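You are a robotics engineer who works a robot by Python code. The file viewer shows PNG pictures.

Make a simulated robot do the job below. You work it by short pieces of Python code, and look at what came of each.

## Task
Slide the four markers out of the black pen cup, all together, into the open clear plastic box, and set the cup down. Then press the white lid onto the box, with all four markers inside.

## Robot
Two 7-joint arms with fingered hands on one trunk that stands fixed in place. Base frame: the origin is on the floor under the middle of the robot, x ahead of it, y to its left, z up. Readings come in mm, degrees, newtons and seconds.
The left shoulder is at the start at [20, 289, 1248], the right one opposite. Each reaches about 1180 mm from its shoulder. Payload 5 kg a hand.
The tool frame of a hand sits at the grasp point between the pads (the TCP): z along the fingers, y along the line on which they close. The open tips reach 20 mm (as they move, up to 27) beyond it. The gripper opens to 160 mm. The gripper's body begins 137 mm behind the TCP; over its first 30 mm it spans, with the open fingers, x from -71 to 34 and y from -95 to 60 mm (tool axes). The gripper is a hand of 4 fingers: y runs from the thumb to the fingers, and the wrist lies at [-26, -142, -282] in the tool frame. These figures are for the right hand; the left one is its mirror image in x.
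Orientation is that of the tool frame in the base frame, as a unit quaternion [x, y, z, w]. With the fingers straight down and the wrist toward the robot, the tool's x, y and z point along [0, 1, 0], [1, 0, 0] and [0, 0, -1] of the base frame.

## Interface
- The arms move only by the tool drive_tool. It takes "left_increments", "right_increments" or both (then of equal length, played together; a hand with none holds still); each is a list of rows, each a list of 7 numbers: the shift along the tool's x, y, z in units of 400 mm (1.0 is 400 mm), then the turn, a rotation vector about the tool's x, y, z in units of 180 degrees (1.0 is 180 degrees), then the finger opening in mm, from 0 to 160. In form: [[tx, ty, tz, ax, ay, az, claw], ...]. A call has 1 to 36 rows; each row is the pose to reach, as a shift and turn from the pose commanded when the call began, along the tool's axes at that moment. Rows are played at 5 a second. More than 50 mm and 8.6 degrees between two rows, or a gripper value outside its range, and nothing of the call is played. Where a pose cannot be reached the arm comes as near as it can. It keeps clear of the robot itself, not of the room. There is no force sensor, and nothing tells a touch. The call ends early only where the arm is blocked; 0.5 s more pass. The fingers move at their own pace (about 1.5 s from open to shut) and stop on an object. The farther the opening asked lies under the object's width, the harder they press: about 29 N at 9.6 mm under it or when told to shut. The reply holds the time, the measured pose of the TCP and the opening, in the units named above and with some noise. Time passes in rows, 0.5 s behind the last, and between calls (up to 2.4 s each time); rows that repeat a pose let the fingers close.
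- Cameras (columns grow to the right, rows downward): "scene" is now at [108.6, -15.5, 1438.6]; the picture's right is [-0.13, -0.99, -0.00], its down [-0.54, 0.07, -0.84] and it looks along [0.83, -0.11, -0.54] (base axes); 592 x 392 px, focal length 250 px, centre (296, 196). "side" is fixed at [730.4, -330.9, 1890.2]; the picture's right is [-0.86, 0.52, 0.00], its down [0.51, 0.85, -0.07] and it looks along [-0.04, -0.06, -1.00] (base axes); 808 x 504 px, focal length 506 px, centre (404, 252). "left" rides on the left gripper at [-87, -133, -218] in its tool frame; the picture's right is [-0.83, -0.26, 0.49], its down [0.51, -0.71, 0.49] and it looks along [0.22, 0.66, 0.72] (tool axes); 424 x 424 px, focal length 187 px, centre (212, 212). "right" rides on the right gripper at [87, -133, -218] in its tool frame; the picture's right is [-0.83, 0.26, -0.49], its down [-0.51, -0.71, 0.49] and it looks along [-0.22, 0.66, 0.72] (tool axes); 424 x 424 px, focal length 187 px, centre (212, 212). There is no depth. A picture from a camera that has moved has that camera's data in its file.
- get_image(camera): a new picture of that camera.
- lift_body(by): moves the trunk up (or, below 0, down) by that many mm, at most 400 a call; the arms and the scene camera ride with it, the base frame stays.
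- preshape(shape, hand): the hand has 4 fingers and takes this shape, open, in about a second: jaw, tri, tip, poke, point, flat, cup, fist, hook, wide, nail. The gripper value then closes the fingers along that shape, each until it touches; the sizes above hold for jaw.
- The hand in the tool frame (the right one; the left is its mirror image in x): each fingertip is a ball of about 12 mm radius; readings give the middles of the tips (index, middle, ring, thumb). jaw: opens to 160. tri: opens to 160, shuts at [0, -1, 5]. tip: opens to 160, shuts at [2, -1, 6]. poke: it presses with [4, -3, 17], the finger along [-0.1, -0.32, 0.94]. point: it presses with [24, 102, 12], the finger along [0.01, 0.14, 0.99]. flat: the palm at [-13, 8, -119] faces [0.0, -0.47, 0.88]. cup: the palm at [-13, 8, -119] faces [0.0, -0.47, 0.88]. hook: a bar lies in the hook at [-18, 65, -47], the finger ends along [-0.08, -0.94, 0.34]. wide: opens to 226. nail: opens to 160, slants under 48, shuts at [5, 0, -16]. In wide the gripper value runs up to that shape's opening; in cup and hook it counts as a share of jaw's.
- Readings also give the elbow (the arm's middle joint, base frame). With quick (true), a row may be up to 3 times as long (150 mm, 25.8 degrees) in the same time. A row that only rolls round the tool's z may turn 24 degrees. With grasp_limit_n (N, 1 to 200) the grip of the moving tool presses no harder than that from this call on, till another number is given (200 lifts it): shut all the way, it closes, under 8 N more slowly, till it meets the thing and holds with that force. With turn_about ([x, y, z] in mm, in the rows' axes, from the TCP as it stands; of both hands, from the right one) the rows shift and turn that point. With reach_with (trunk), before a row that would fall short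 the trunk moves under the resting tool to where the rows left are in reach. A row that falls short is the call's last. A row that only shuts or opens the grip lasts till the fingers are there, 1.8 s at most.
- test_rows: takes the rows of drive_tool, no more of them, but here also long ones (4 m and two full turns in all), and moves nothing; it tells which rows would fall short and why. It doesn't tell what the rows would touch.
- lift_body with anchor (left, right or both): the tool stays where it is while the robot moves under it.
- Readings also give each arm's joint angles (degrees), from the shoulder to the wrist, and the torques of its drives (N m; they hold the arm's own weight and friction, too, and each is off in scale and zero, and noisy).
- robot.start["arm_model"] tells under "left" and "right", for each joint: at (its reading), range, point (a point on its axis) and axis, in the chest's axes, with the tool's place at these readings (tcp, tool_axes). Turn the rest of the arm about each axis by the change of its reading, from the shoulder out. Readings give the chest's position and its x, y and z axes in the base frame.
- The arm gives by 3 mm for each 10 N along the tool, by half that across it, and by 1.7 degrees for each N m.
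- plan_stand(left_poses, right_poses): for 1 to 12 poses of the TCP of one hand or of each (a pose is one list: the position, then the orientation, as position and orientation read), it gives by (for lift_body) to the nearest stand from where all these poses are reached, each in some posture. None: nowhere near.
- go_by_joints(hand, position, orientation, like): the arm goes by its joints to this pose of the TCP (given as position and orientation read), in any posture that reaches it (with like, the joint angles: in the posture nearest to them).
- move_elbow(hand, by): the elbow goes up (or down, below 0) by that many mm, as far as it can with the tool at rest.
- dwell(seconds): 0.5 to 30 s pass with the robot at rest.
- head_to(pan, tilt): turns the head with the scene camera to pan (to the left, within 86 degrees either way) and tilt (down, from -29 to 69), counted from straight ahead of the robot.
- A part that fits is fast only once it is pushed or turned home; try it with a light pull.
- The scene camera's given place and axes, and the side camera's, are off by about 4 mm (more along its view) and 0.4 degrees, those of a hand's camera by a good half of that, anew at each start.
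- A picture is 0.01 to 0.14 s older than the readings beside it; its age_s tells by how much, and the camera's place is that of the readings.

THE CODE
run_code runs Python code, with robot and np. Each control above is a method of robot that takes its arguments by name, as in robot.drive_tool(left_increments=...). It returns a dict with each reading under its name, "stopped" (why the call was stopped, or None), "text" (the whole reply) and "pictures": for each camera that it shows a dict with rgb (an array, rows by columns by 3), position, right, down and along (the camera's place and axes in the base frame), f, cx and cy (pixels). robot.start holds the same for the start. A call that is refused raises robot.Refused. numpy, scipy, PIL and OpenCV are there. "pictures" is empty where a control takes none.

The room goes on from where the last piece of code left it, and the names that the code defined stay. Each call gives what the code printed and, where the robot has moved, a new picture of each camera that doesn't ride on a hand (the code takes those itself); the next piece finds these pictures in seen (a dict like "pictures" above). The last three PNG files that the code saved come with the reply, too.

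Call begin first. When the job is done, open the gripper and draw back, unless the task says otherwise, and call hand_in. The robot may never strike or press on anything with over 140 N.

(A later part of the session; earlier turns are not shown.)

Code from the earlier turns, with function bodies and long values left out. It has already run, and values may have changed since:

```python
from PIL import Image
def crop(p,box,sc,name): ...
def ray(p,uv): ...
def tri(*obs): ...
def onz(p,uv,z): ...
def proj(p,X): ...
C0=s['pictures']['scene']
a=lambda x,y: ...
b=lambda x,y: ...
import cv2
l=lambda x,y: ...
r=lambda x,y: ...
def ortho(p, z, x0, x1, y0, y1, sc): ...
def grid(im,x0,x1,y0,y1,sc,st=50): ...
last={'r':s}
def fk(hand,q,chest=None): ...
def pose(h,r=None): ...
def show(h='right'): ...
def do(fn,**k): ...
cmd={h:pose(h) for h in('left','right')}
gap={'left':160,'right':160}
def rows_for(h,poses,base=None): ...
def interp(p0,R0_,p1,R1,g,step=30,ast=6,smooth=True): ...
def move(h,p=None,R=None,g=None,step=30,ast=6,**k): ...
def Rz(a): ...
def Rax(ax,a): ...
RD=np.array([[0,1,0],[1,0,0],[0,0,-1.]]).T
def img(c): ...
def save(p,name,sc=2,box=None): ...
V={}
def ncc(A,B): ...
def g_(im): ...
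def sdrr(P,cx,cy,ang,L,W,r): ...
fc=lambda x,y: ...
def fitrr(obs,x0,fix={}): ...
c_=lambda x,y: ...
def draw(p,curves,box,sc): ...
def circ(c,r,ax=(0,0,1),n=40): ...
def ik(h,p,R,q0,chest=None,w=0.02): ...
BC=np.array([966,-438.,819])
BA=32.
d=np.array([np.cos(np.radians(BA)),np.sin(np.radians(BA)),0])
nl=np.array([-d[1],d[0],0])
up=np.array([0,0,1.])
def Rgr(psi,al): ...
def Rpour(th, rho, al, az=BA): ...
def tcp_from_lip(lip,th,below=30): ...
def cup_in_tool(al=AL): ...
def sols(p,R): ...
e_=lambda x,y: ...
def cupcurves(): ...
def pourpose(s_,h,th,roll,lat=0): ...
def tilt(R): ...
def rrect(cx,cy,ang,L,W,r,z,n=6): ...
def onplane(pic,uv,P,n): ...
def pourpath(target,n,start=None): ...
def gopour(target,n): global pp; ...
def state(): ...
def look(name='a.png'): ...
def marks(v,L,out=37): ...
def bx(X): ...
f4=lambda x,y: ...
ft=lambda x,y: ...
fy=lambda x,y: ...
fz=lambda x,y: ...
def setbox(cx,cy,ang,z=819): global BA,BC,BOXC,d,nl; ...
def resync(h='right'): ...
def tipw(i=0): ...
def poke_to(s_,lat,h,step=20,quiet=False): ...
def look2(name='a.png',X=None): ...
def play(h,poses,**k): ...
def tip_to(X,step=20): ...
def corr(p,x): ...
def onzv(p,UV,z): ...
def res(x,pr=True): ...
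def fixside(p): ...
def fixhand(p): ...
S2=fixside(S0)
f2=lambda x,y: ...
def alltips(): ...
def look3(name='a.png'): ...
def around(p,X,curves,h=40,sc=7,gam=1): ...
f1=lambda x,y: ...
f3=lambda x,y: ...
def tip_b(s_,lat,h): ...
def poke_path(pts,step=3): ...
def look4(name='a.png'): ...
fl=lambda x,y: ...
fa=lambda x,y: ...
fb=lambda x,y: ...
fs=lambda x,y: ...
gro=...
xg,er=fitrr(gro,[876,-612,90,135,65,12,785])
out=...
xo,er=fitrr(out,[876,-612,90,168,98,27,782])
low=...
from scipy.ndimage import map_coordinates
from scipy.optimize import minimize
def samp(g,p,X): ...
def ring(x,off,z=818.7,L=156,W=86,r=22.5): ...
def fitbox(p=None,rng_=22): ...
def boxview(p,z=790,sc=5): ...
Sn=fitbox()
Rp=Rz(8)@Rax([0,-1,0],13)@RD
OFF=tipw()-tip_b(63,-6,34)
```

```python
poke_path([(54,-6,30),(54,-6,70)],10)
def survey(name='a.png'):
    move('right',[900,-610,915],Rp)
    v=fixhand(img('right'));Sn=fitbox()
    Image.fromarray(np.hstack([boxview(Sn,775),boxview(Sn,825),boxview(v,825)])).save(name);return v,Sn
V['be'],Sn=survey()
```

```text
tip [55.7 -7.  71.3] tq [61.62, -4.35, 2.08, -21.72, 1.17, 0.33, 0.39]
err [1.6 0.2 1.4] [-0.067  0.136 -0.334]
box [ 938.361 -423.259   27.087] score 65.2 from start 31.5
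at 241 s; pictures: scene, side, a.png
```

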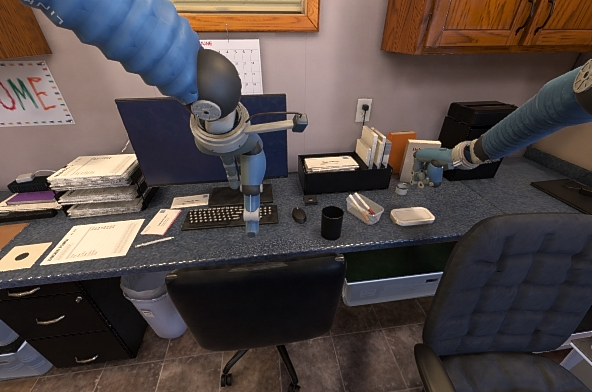

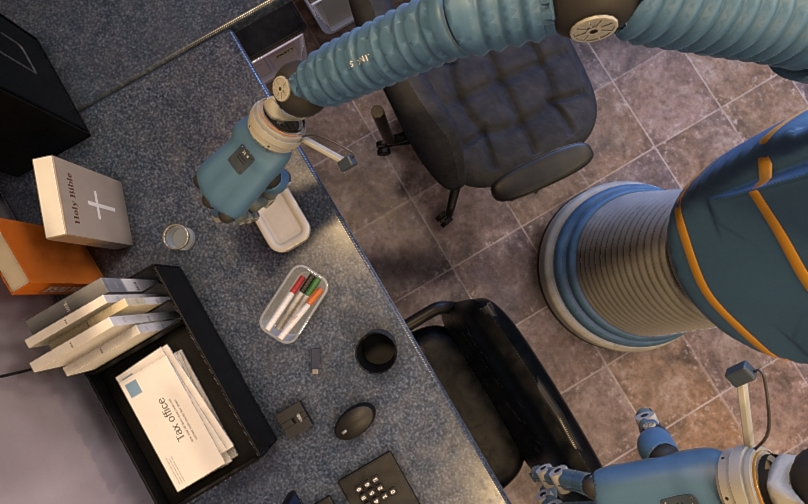

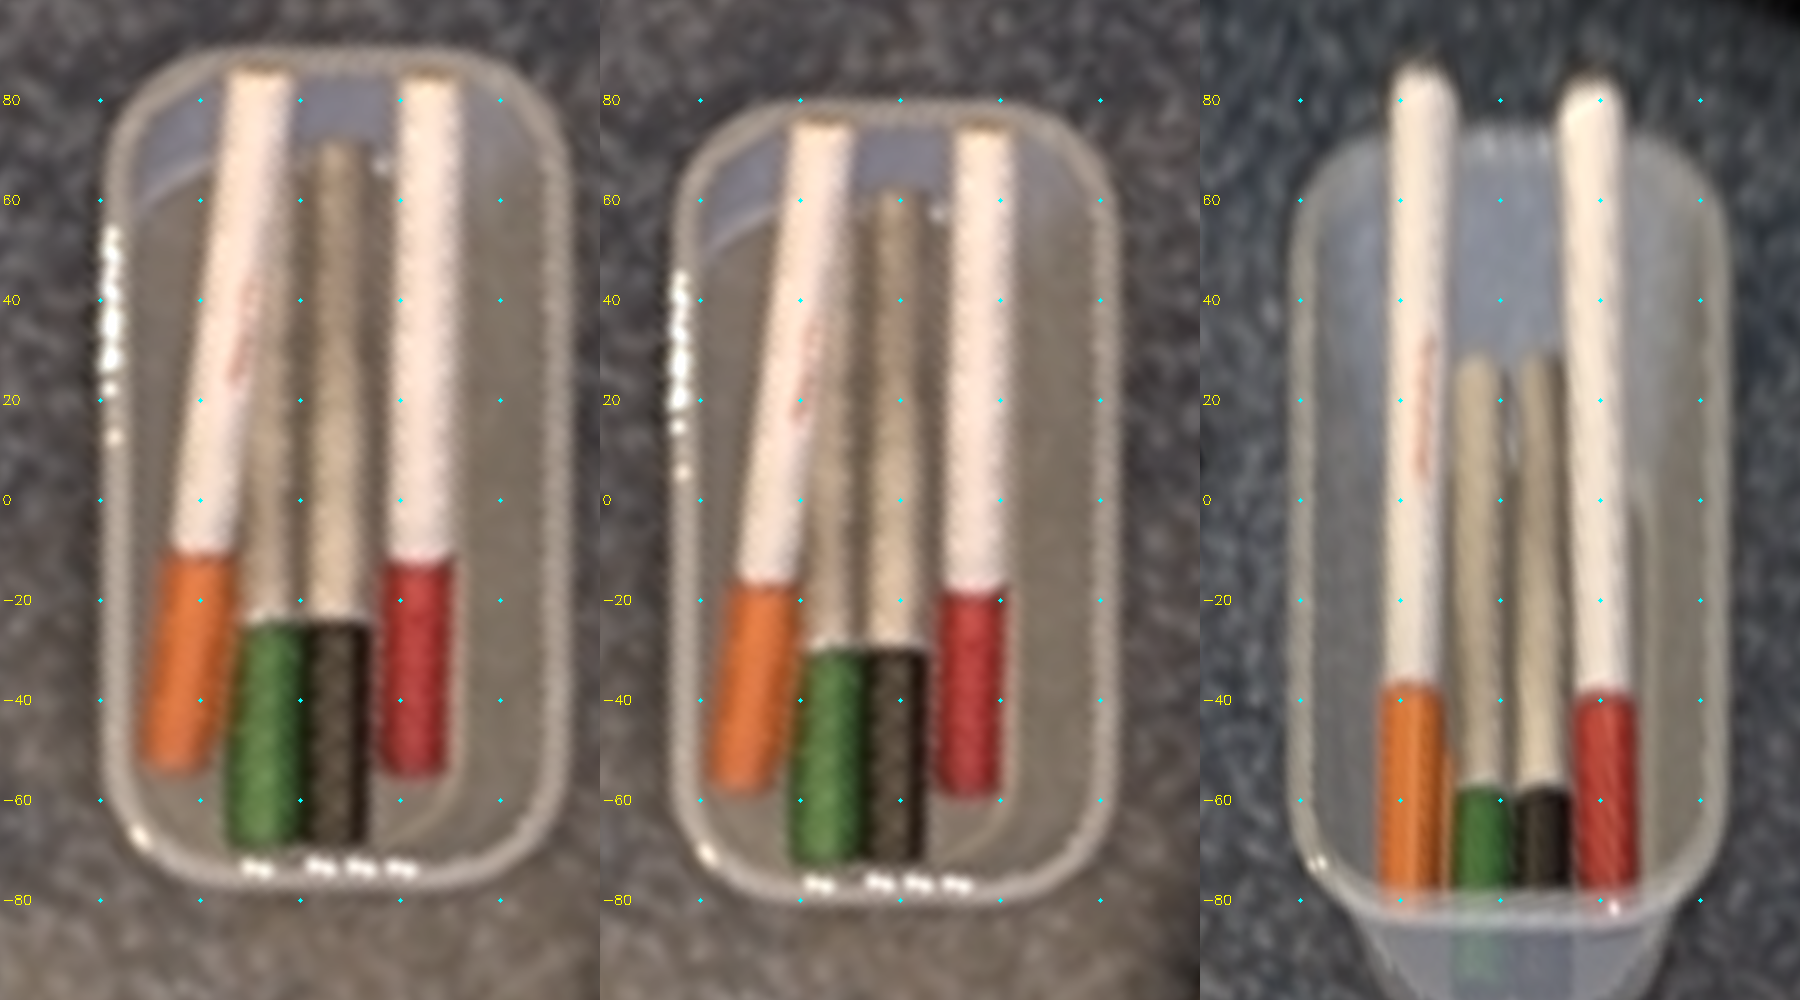

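```python
move('right',[900,-560,980],Rp)
do('preshape',shape='wide',hand='right');gap['right']=226;do('dwell',seconds=0.6);resync()
Rs=Rz(BA)@Rax([0,-1,0],10)@RD
tgt=BC-d*4+nl*4+up*8
move('right',tgt+up*60,Rs,174);show()
e=pose('right')[0]-(tgt+up*60)
move('right',tgt-e+up*2,Rs,174,step=10)
p,R=cmd['right']
play('right',[(p,R,165),(p,R,158),(p,R,158)],grasp_limit_n=6);V['bf']=look3('a.png')
```

```text
err [1.2 0.4 1.4] [-0.162  0.219 -0.268]
err [-0.279 -0.281 -0.1  ] [ 0.005 -0.35   0.083]
t 246.6 stopped None p [ 932.7 -421.8  886.9] z [ 0.16   0.079 -0.984] x [-0.457  0.89  -0.003] gap 173.0
  q [110.5, 16.0, -7.5, 56.3, -111.9, 35.2, 83.2] elbow [433.8, -416.3, 1364.0] chest [9.8, -3.2, 1246.8]
  tips [[10.6, 98.4, 0.5], [-19.1, 99.6, 2.2], [-47.8, 99.7, -4.2], [0.3, -100.1, -1.4]] tq [58.51, -4.72, 1.83, -21.18, 2.48, 0.66, 0.28]
err [ 0.143  0.238 -0.6  ] [ 0.005 -0.35   0.083]
[array([87.1, 15. , 20.8]), array([ 87.3, -14.5,  20.2]), array([ 87.6, -43.3,  25.5]), array([-93.9,   3.9,  -9.4])]
at 251 s; pictures: scene, side, a.png
```

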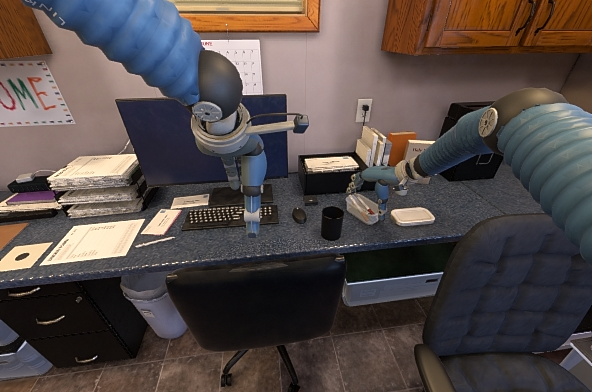

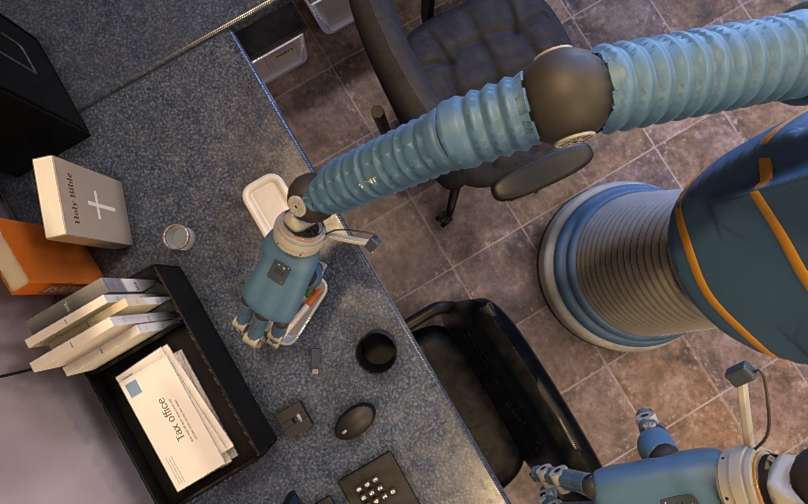

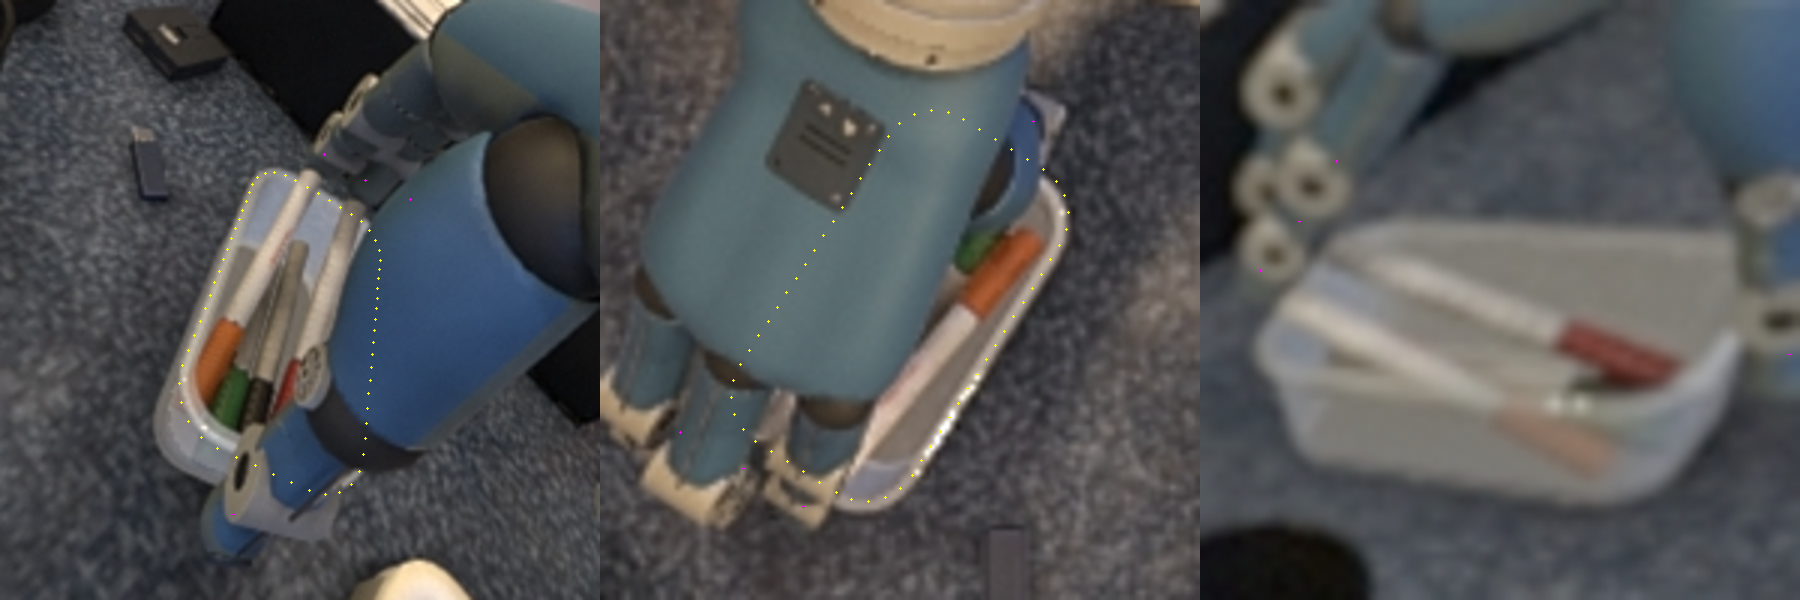

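```python
p=p-up*2.5
play('right',[(p,R,158)]*2)
for i,w in enumerate((151,144,137)):
    play('right',[(p+up*(1.2*i+.6),R,w)]*3);print(w,last['r']['right_finger_gap'],[bx(t) for t in alltips()]);V['bg%d'%i]=img('right')
Image.fromarray(np.hstack([draw(V[k],[],(110,185,220,330),5.5) for k in('bg0','bg1','bg2')])).save('b.png')
V['bh']=look3('a.png')
```

```text
151 154.3 [array([86.1, 13.8, 19.7]), array([ 84.9, -16.4,  19.3]), array([ 86. , -45.8,  25.2]), array([-90.8,   2.6, -12.2])]
144 147.2 [array([82.1, 13.5, 19.8]), array([ 82. , -16.5,  19.2]), array([ 76.9, -44.3,  25. ]), array([-93.1,   2.2, -11.4])]
137 145.8 [array([82.3, 12.6, 19.6]), array([ 84. , -16.5,  19.2]), array([ 75.4, -46.1,  24.4]), array([-90.5,   1.2, -11.5])]
[array([82.3, 12.6, 19.6]), array([ 84. , -16.5,  19.2]), array([ 75.4, -46.1,  24.4]), array([-90.5,   1.2, -11.5])]
at 258 s; pictures: scene, side, b.png, a.png
```

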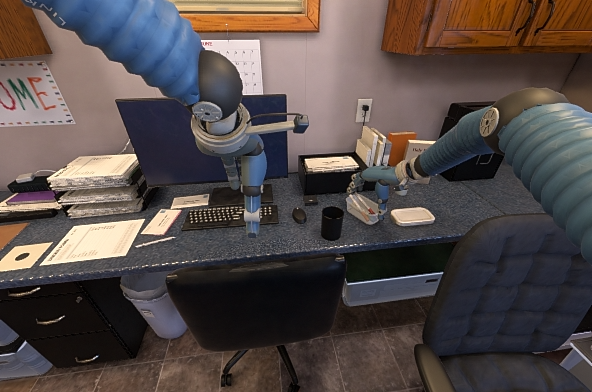

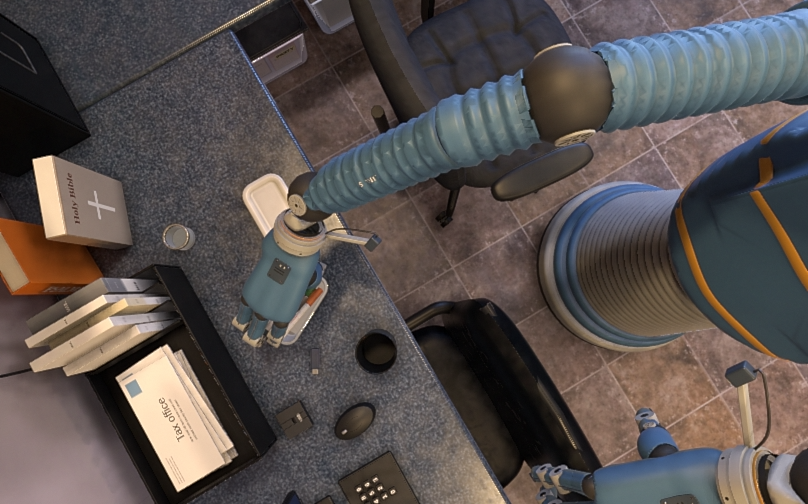

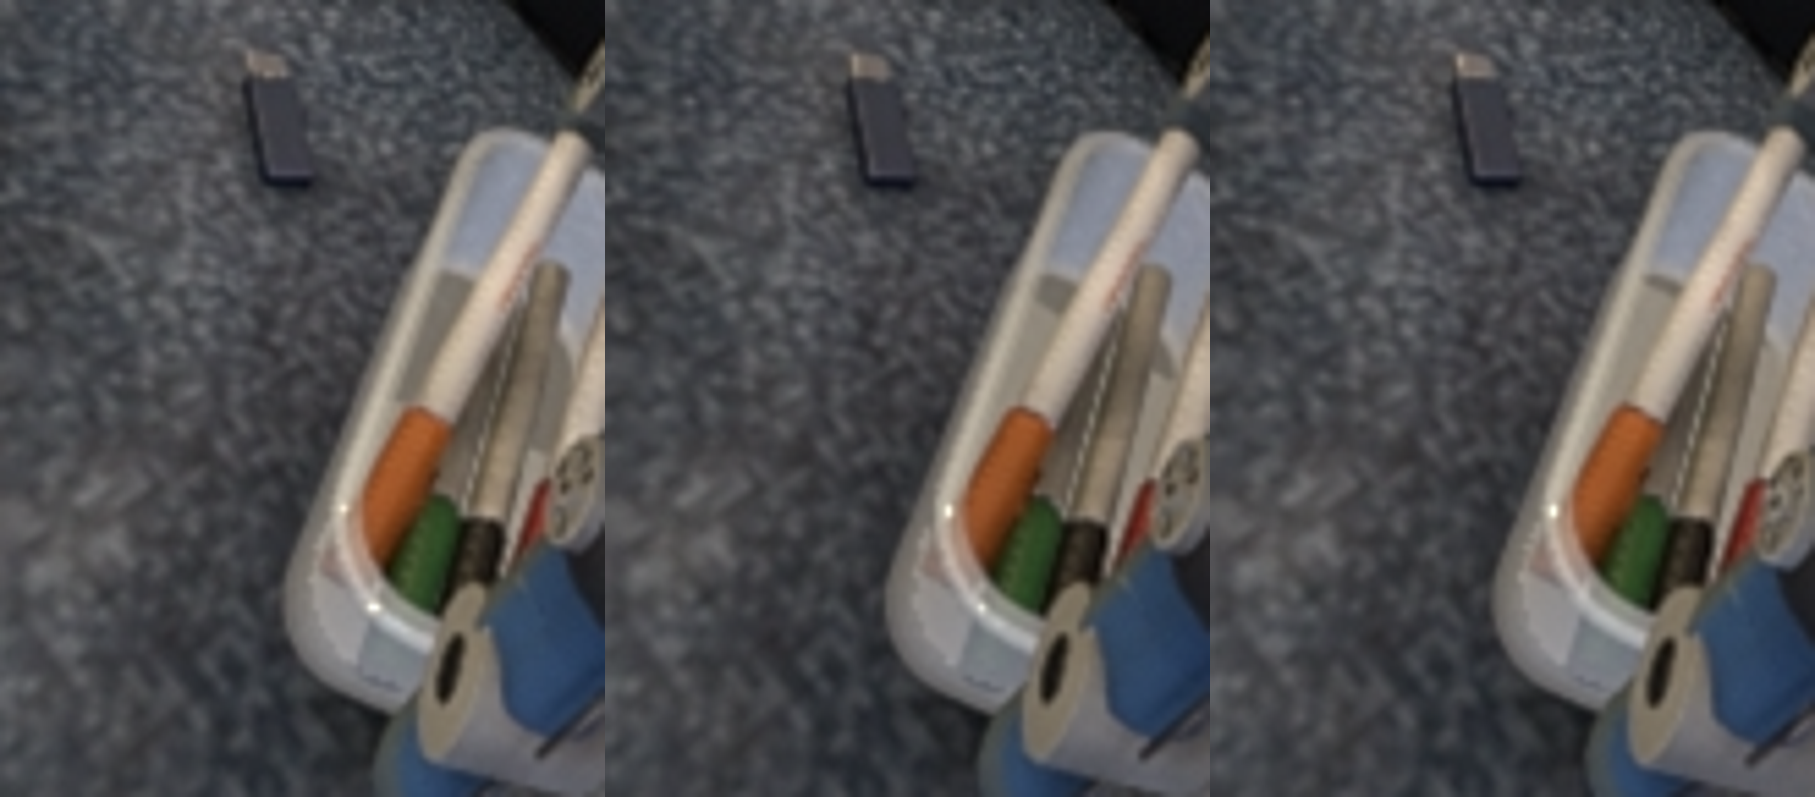

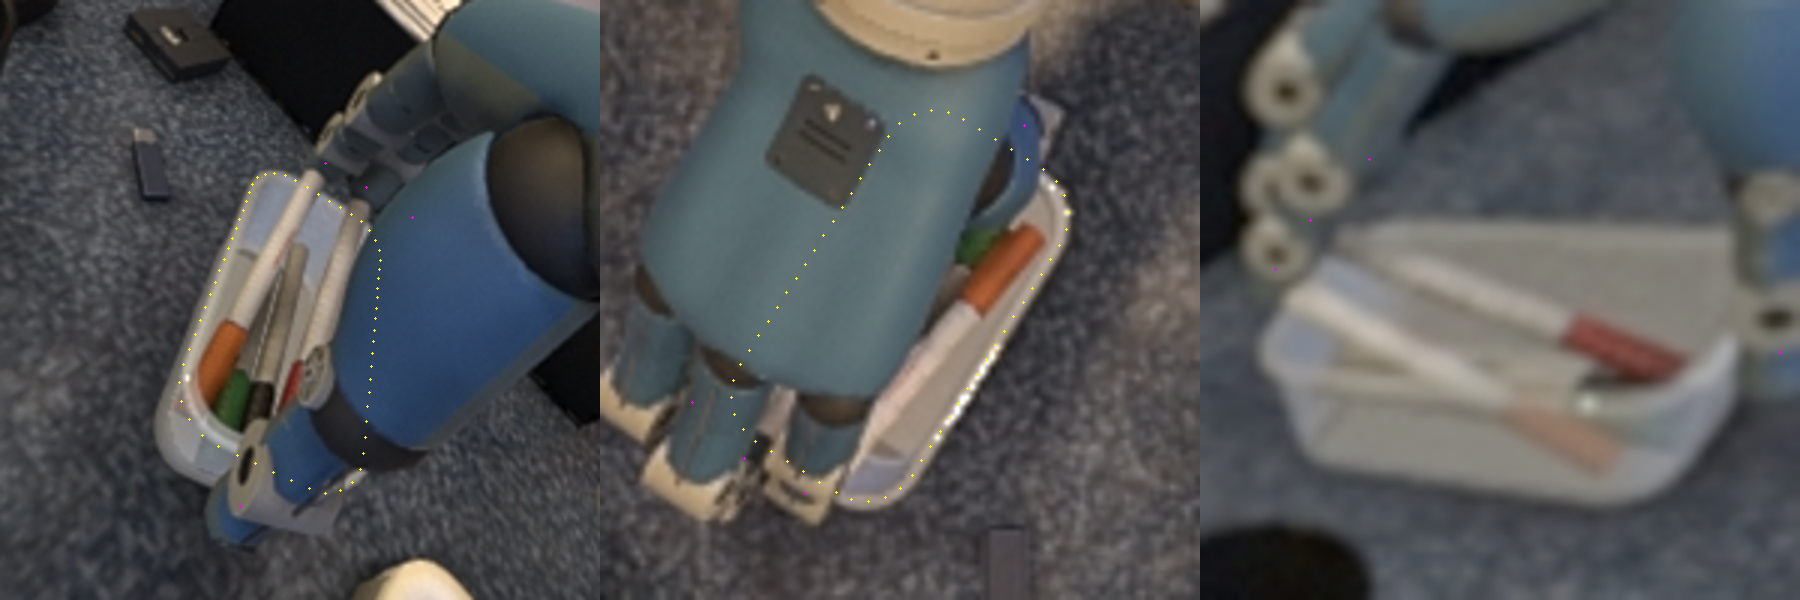

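```python
p,R=cmd['right']
play('right',[(p,R,156),(p,R,165),(p,R,175),(p,R,175)])
move('right',p+up*90,step=15)
do('preshape',shape='poke',hand='right');gap['right']=160;do('dwell',seconds=0.6)
V['bi'],Sn=survey();show()
```

```text
err [-0.657 -1.362 -0.5  ] [-0.106 -0.294  0.235]
err [-0.3  0.4 -0.4] [-0.196  0.046  0.138]
box [ 938.299 -422.486   27.663] score 65.5 from start 32.0
t 270.4 stopped None p [ 899.7 -609.6  914.6] z [ 0.222  0.029 -0.975] x [-0.142  0.99  -0.003] gap 0.1
  q [116.5, 27.3, -10.5, 61.7, -106.6, 27.2, 80.8] elbow [389.8, -501.0, 1393.4] chest [10.5, -5.3, 1249.1]
  tips [[9.3, -17.9, -2.6], [-15.4, -5.0, -74.1], [-45.2, -10.7, -86.3], [31.8, 16.9, -58.9]] tq [54.47, -11.67, 2.32, -21.07, 1.77, 1.0, 0.42]
at 270 s; pictures: scene, side, a.png
```

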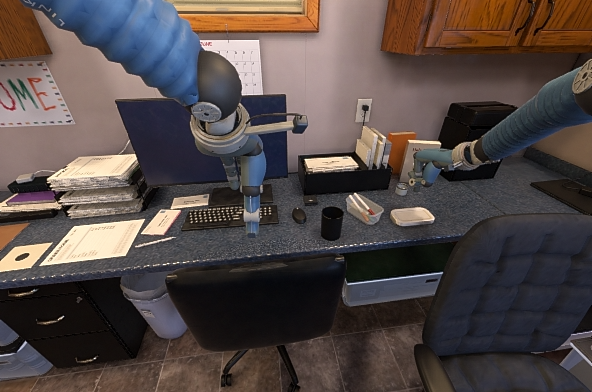

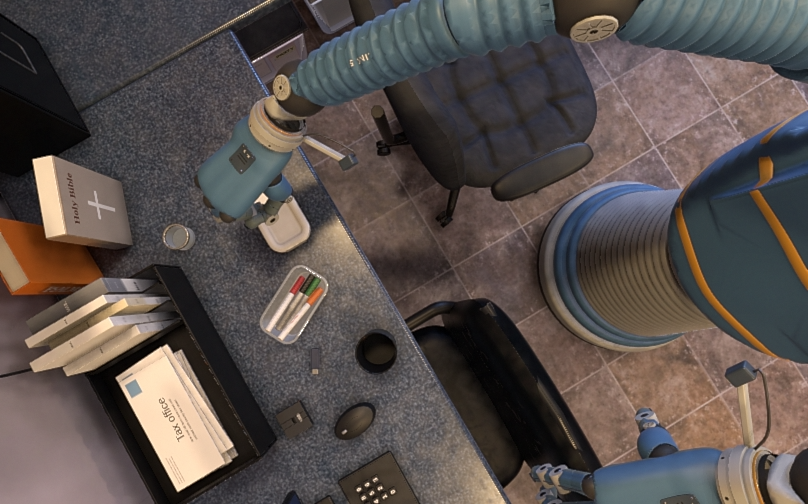

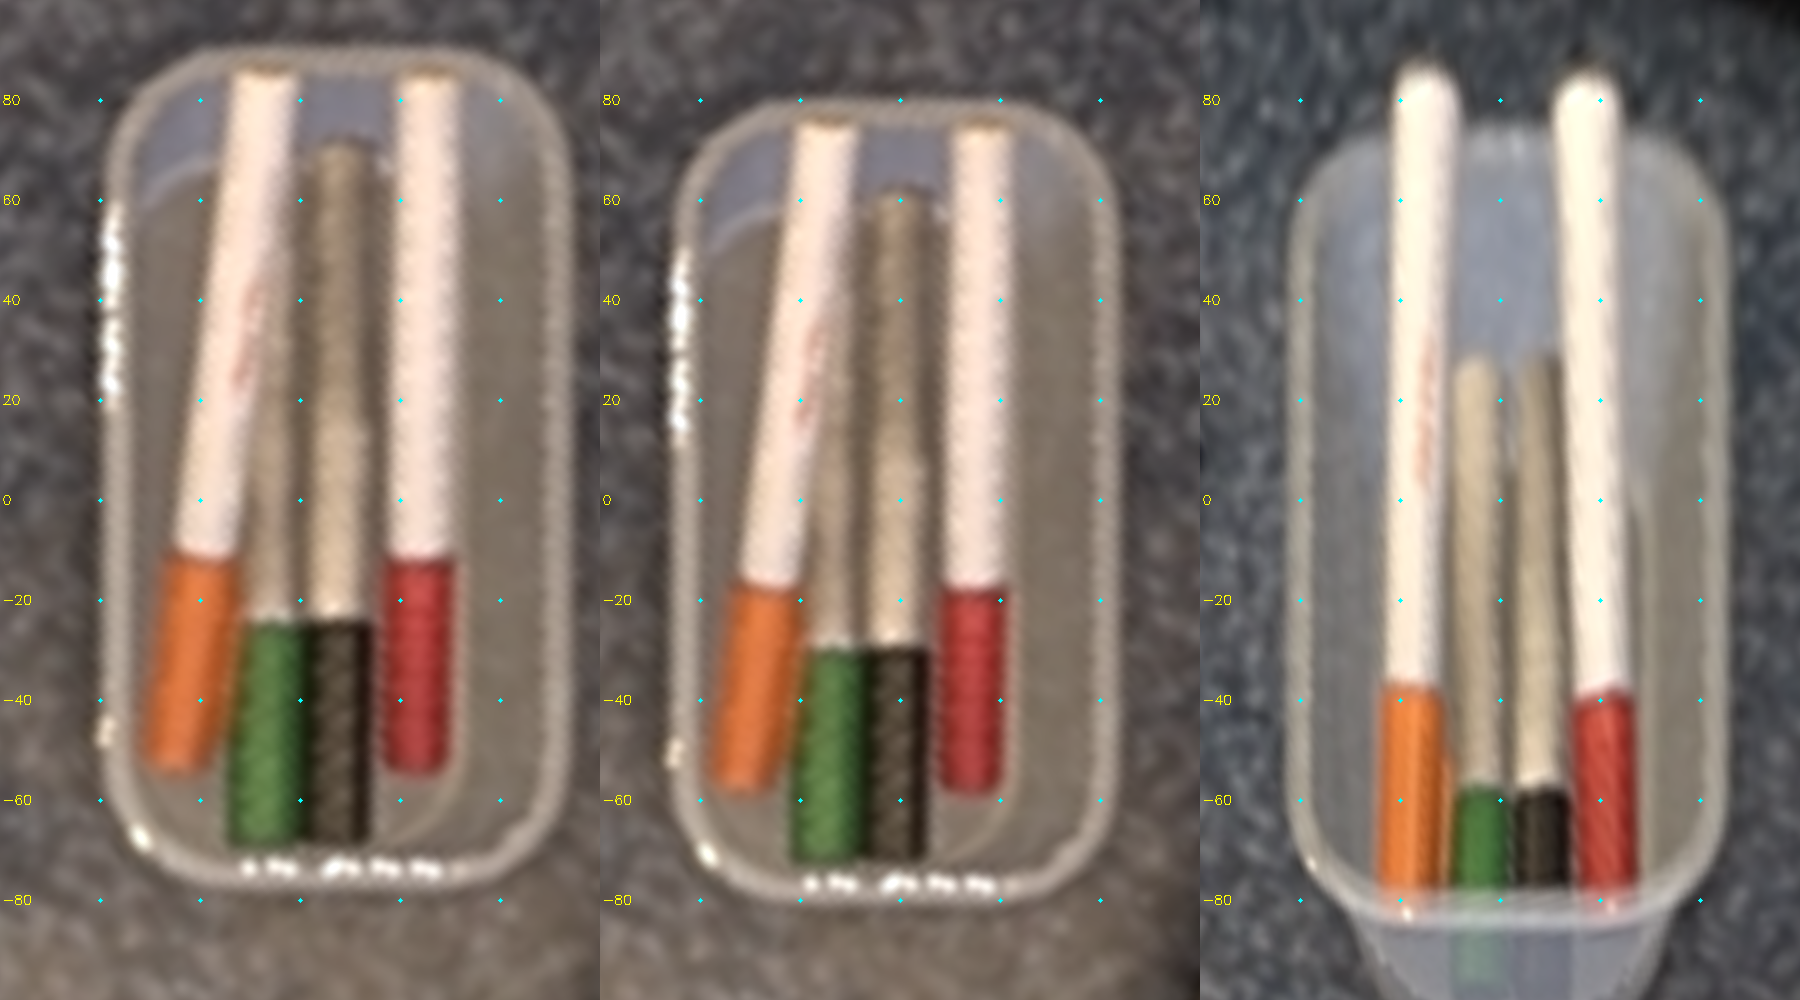

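```python
move('right',[900,-590,960],Rp)
do('preshape',shape='jaw',hand='right');do('dwell',seconds=0.5)
p,R=cmd['right'];play('right',[(p,R,150)]*2,grasp_limit_n=200)
do('preshape',shape='poke',hand='right');gap['right']=160;do('dwell',seconds=1.5);print(last['r']['right_fingertips'])
Rp=Rz(12)@Rax([0,-1,0],12)@RD
OFF=np.zeros(3)
move('right',[930,-500,930],Rp);TIP=np.array(last['r']['right_fingertips'][0]);print(last['r']['right_fingertips'])
```

```text
err [0.1 0.  0. ] [-0.196  0.046  0.138]
[[5.1, 2.0, 6.2], [-15.6, -6.4, -73.3], [-45.5, -11.1, -86.0], [11.0, -4.9, -64.1]]
err [-2.2  1.3 -0.8] [ 0.052 -0.072  0.   ]
[[5.1, 2.0, 6.2], [-15.6, -6.4, -73.3], [-45.5, -11.1, -86.0], [11.0, -4.9, -64.1]]
at 280 s; pictures: scene, side
```

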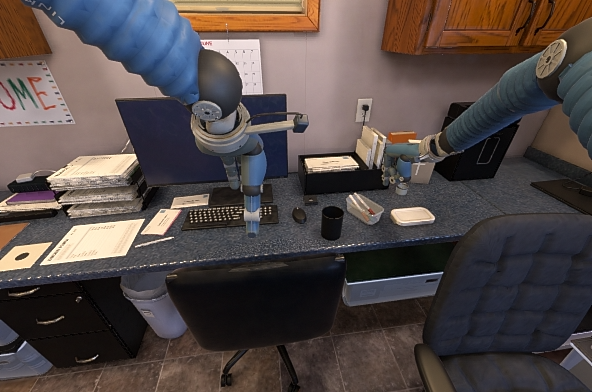

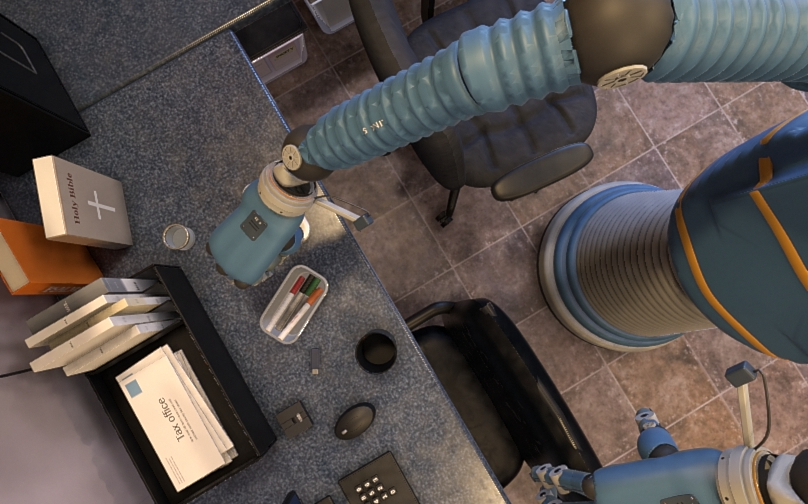

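```python
poke_to(71,-42,60)
poke_to(71,-42,28,step=8)
OFF=tipw()-tip_b(71,-42,28);print(OFF)
poke_path([(71,-42,17),(71,-34,16),(71,-20,16.5)],3)
V['bj']=look4('a.png')
poke_path([(70,-5,17.5)],3)
V['bk']=look4('b.png')
```

```text
err [ 0.531 -0.415  0.151] [0.179 0.103 0.179]
tip [ 71.3 -42.6  60.2] tq [63.49, -1.58, -1.88, -22.76, 1.98, -0.99, 0.27]
err [-1.669  0.385 -1.349] [0.284 0.033 0.027]
tip [ 69.7 -40.9  26.7] tq [63.2, -1.8, -1.87, -22.79, 1.96, -0.89, 0.35]
[-1.674  0.414 -1.322]
tip [ 72.5 -21.8  17.2] tq [61.59, -2.12, -0.97, -23.04, 1.59, -0.42, 0.34]
tip [68.3 -5.5 20.4] tq [61.23, -2.57, -0.06, -22.15, 1.47, -0.12, 0.34]
at 289 s; pictures: scene, side, a.png, b.png
```

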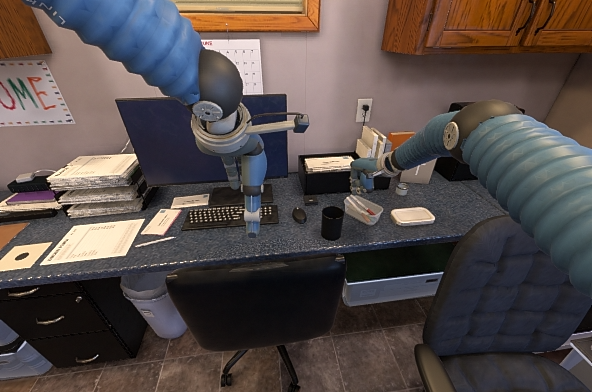

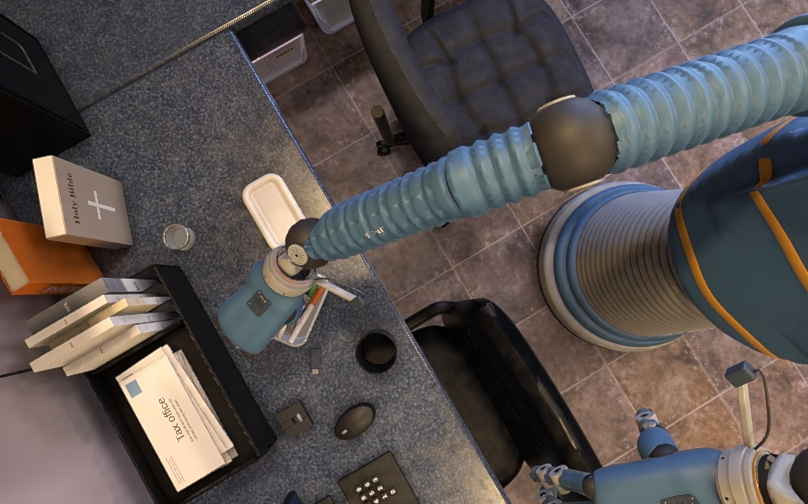

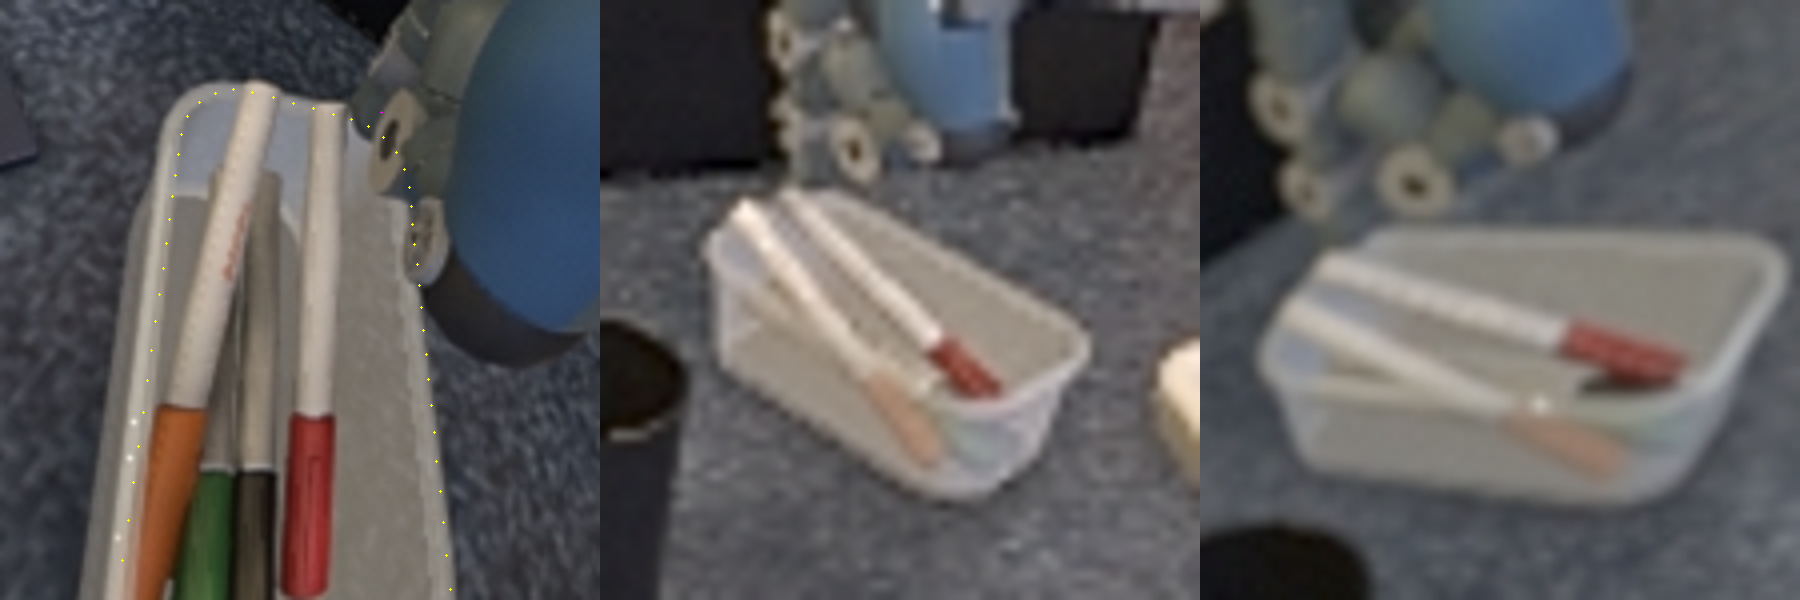

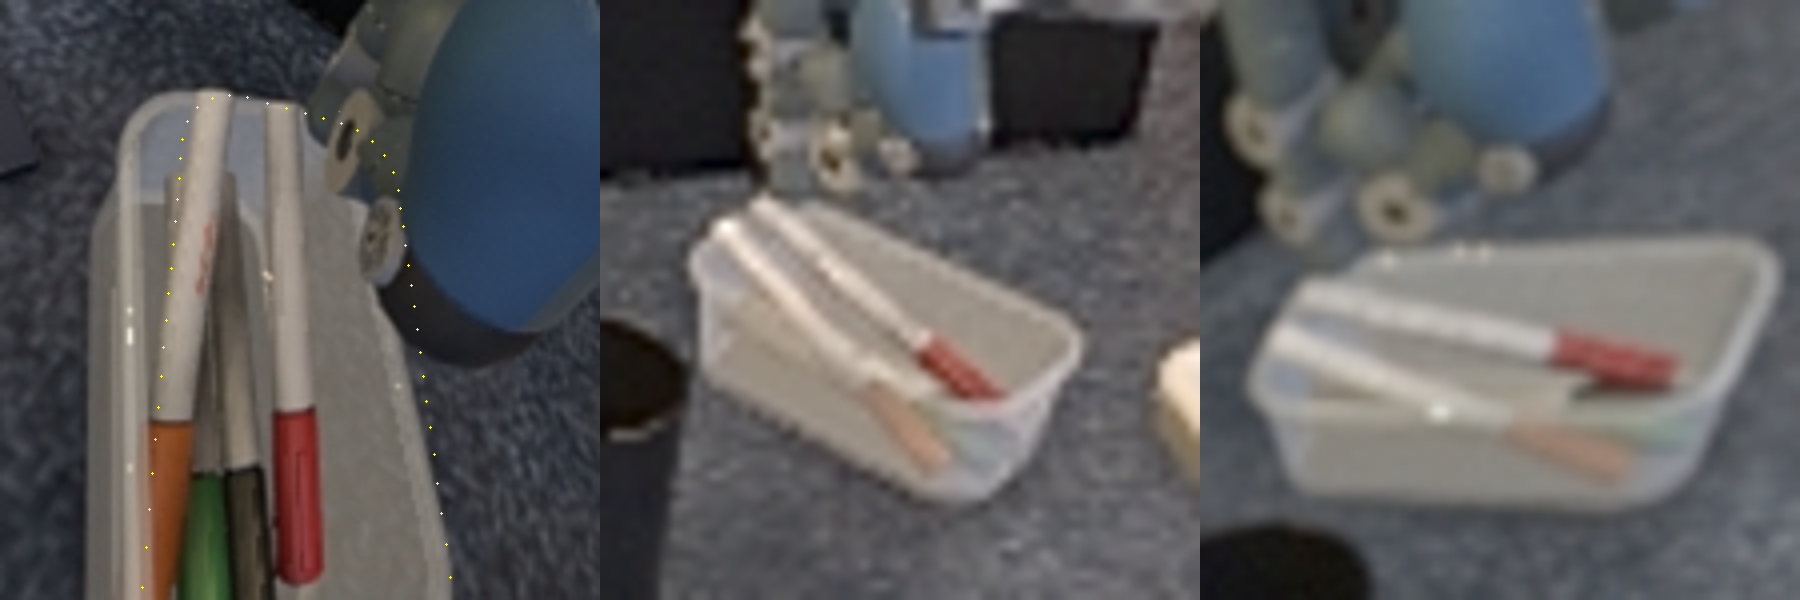

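```python
poke_path([(68,-9,26),(68,-9,70)],10)
V['bl'],Sn=survey();show()
```

```text
tip [ 69.9 -11.3  70.2] tq [61.9, -3.14, -1.07, -22.61, 1.67, -0.46, 0.3]
err [ 0.7 -2.6 -0.7] [-0.07  -0.004  0.313]
box [ 933.411 -414.296   36.713] score 64.1 from start 40.7
t 294.1 stopped None p [ 900.7 -612.6  914.3] z [ 0.203  0.043 -0.978] x [-0.213  0.977 -0.001] gap 0.2
  q [114.2, 26.9, -12.3, 56.9, -110.8, 33.0, 84.7] elbow [394.4, -497.8, 1381.0] chest [10.4, -4.2, 1249.0]
  tips [[5.1, 0.2, 5.3], [-15.6, -6.4, -73.3], [-45.5, -11.1, -86.0], [9.7, -6.6, -64.1]] tq [54.6, -10.82, 1.74, -21.65, 2.18, 0.57, 0.31]
at 294 s; pictures: scene, side, a.png
```

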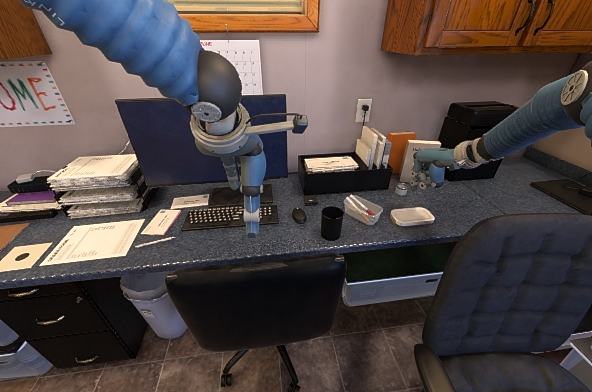

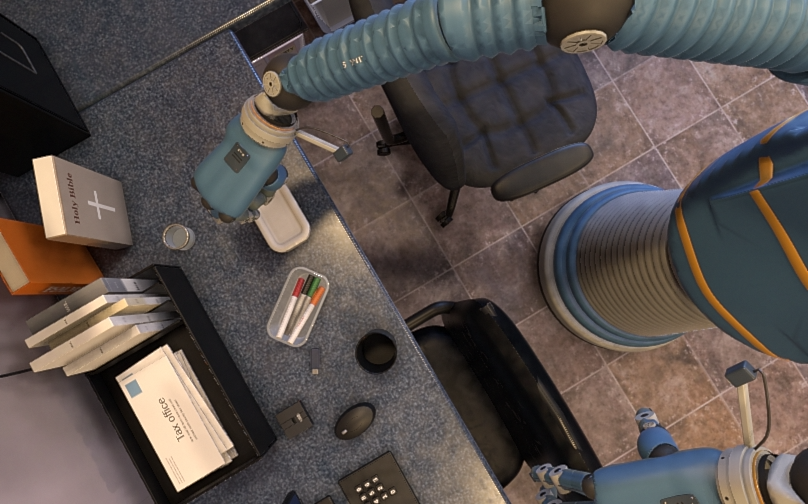

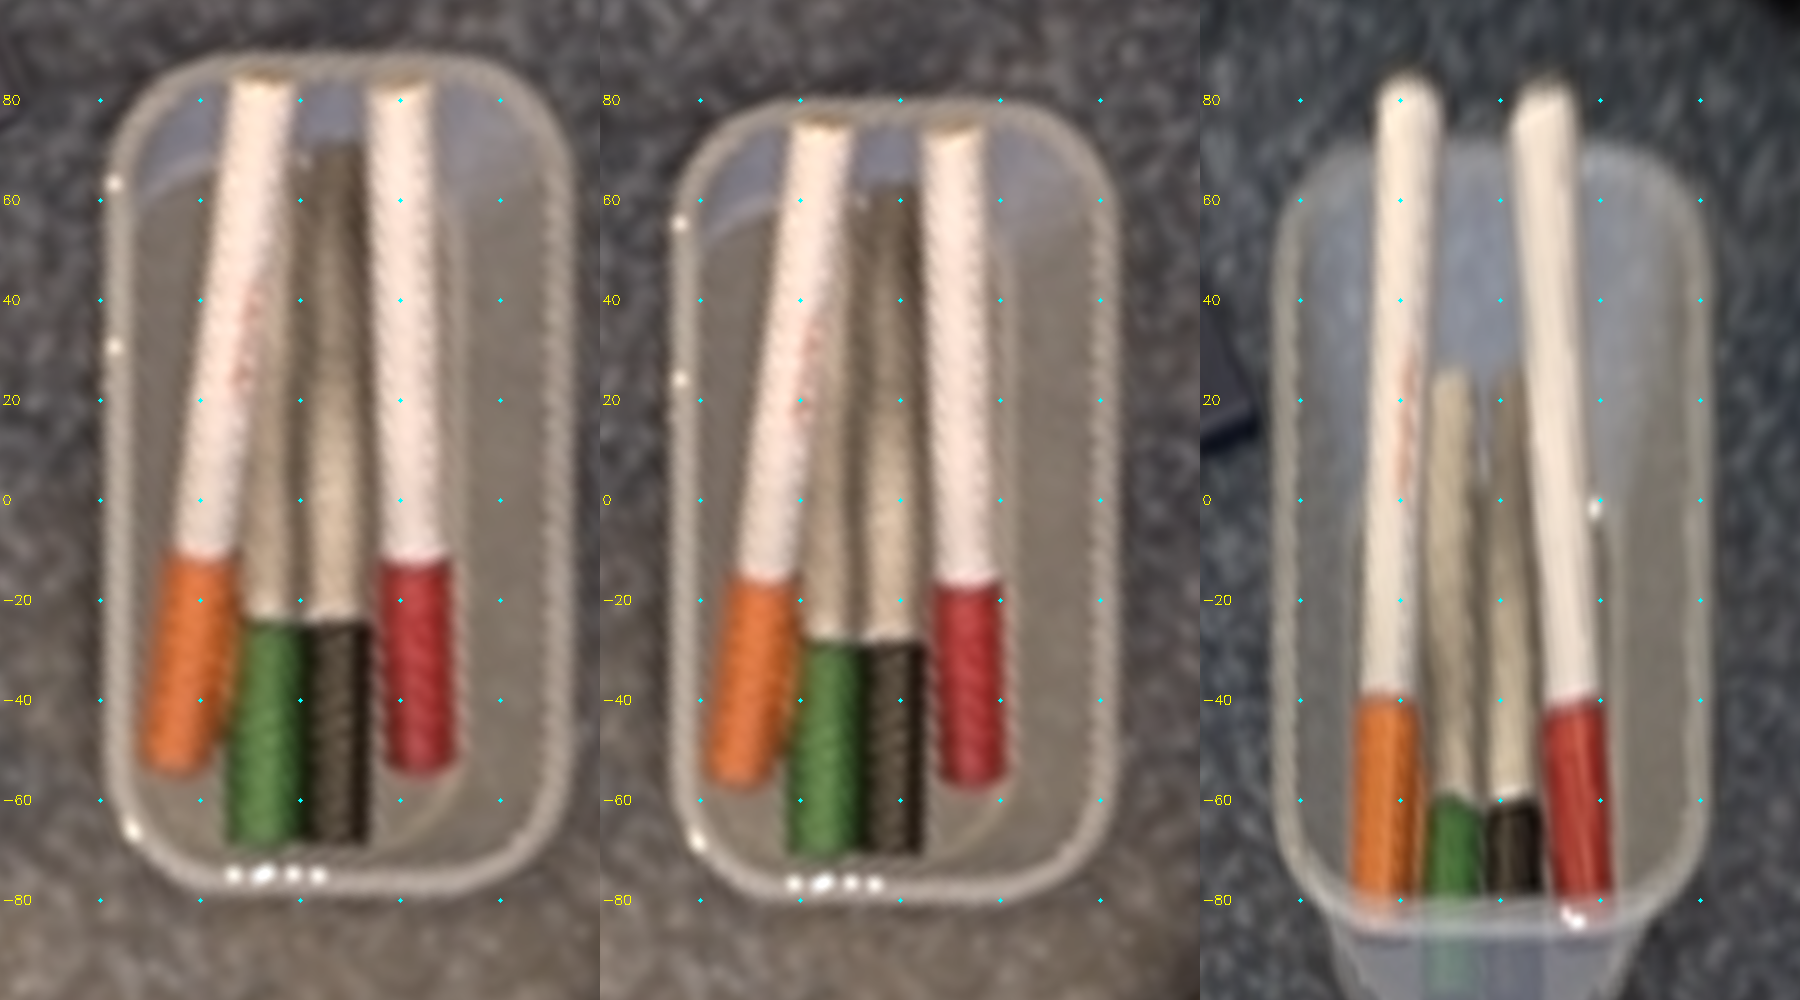

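```python
Rp=Rz(22)@Rax([0,-1,0],6)@RD
OFF=np.zeros(3)
poke_to(-55,-19,60)
poke_to(-55,-19,15,step=10)
OFF=tipw()-tip_b(-55,-19,15);print(OFF)
poke_path([(-55,-19,-19)],5)
V['bm']=look4('a.png')
poke_path([(-47,-21,-19.5),(-33,-21,-18)],2.5)
V['bn']=look4('b.png')
```

```text
err [-0.144  0.823  0.643] [-0.177  0.022 -0.056]
tip [-56.5 -17.8  61.3] tq [57.29, -6.1, 0.86, -20.57, 2.02, 0.45, 0.25]
err [0.756 0.823 0.743] [-0.082 -0.042 -0.053]
tip [-55.7 -18.3  16.4] tq [58.32, -5.19, 1.57, -19.88, 1.95, 0.6, 0.26]
[-0.983  0.11   1.442]
tip [-55.9 -20.8 -18.6] tq [57.83, -3.36, 2.35, -19.97, 1.84, 0.7, 0.19]
tip [-33.3 -21.  -19.2] tq [58.77, -3.18, 1.41, -20.38, 1.97, 0.46, 0.2]
at 304 s; pictures: scene, side, a.png, b.png
```

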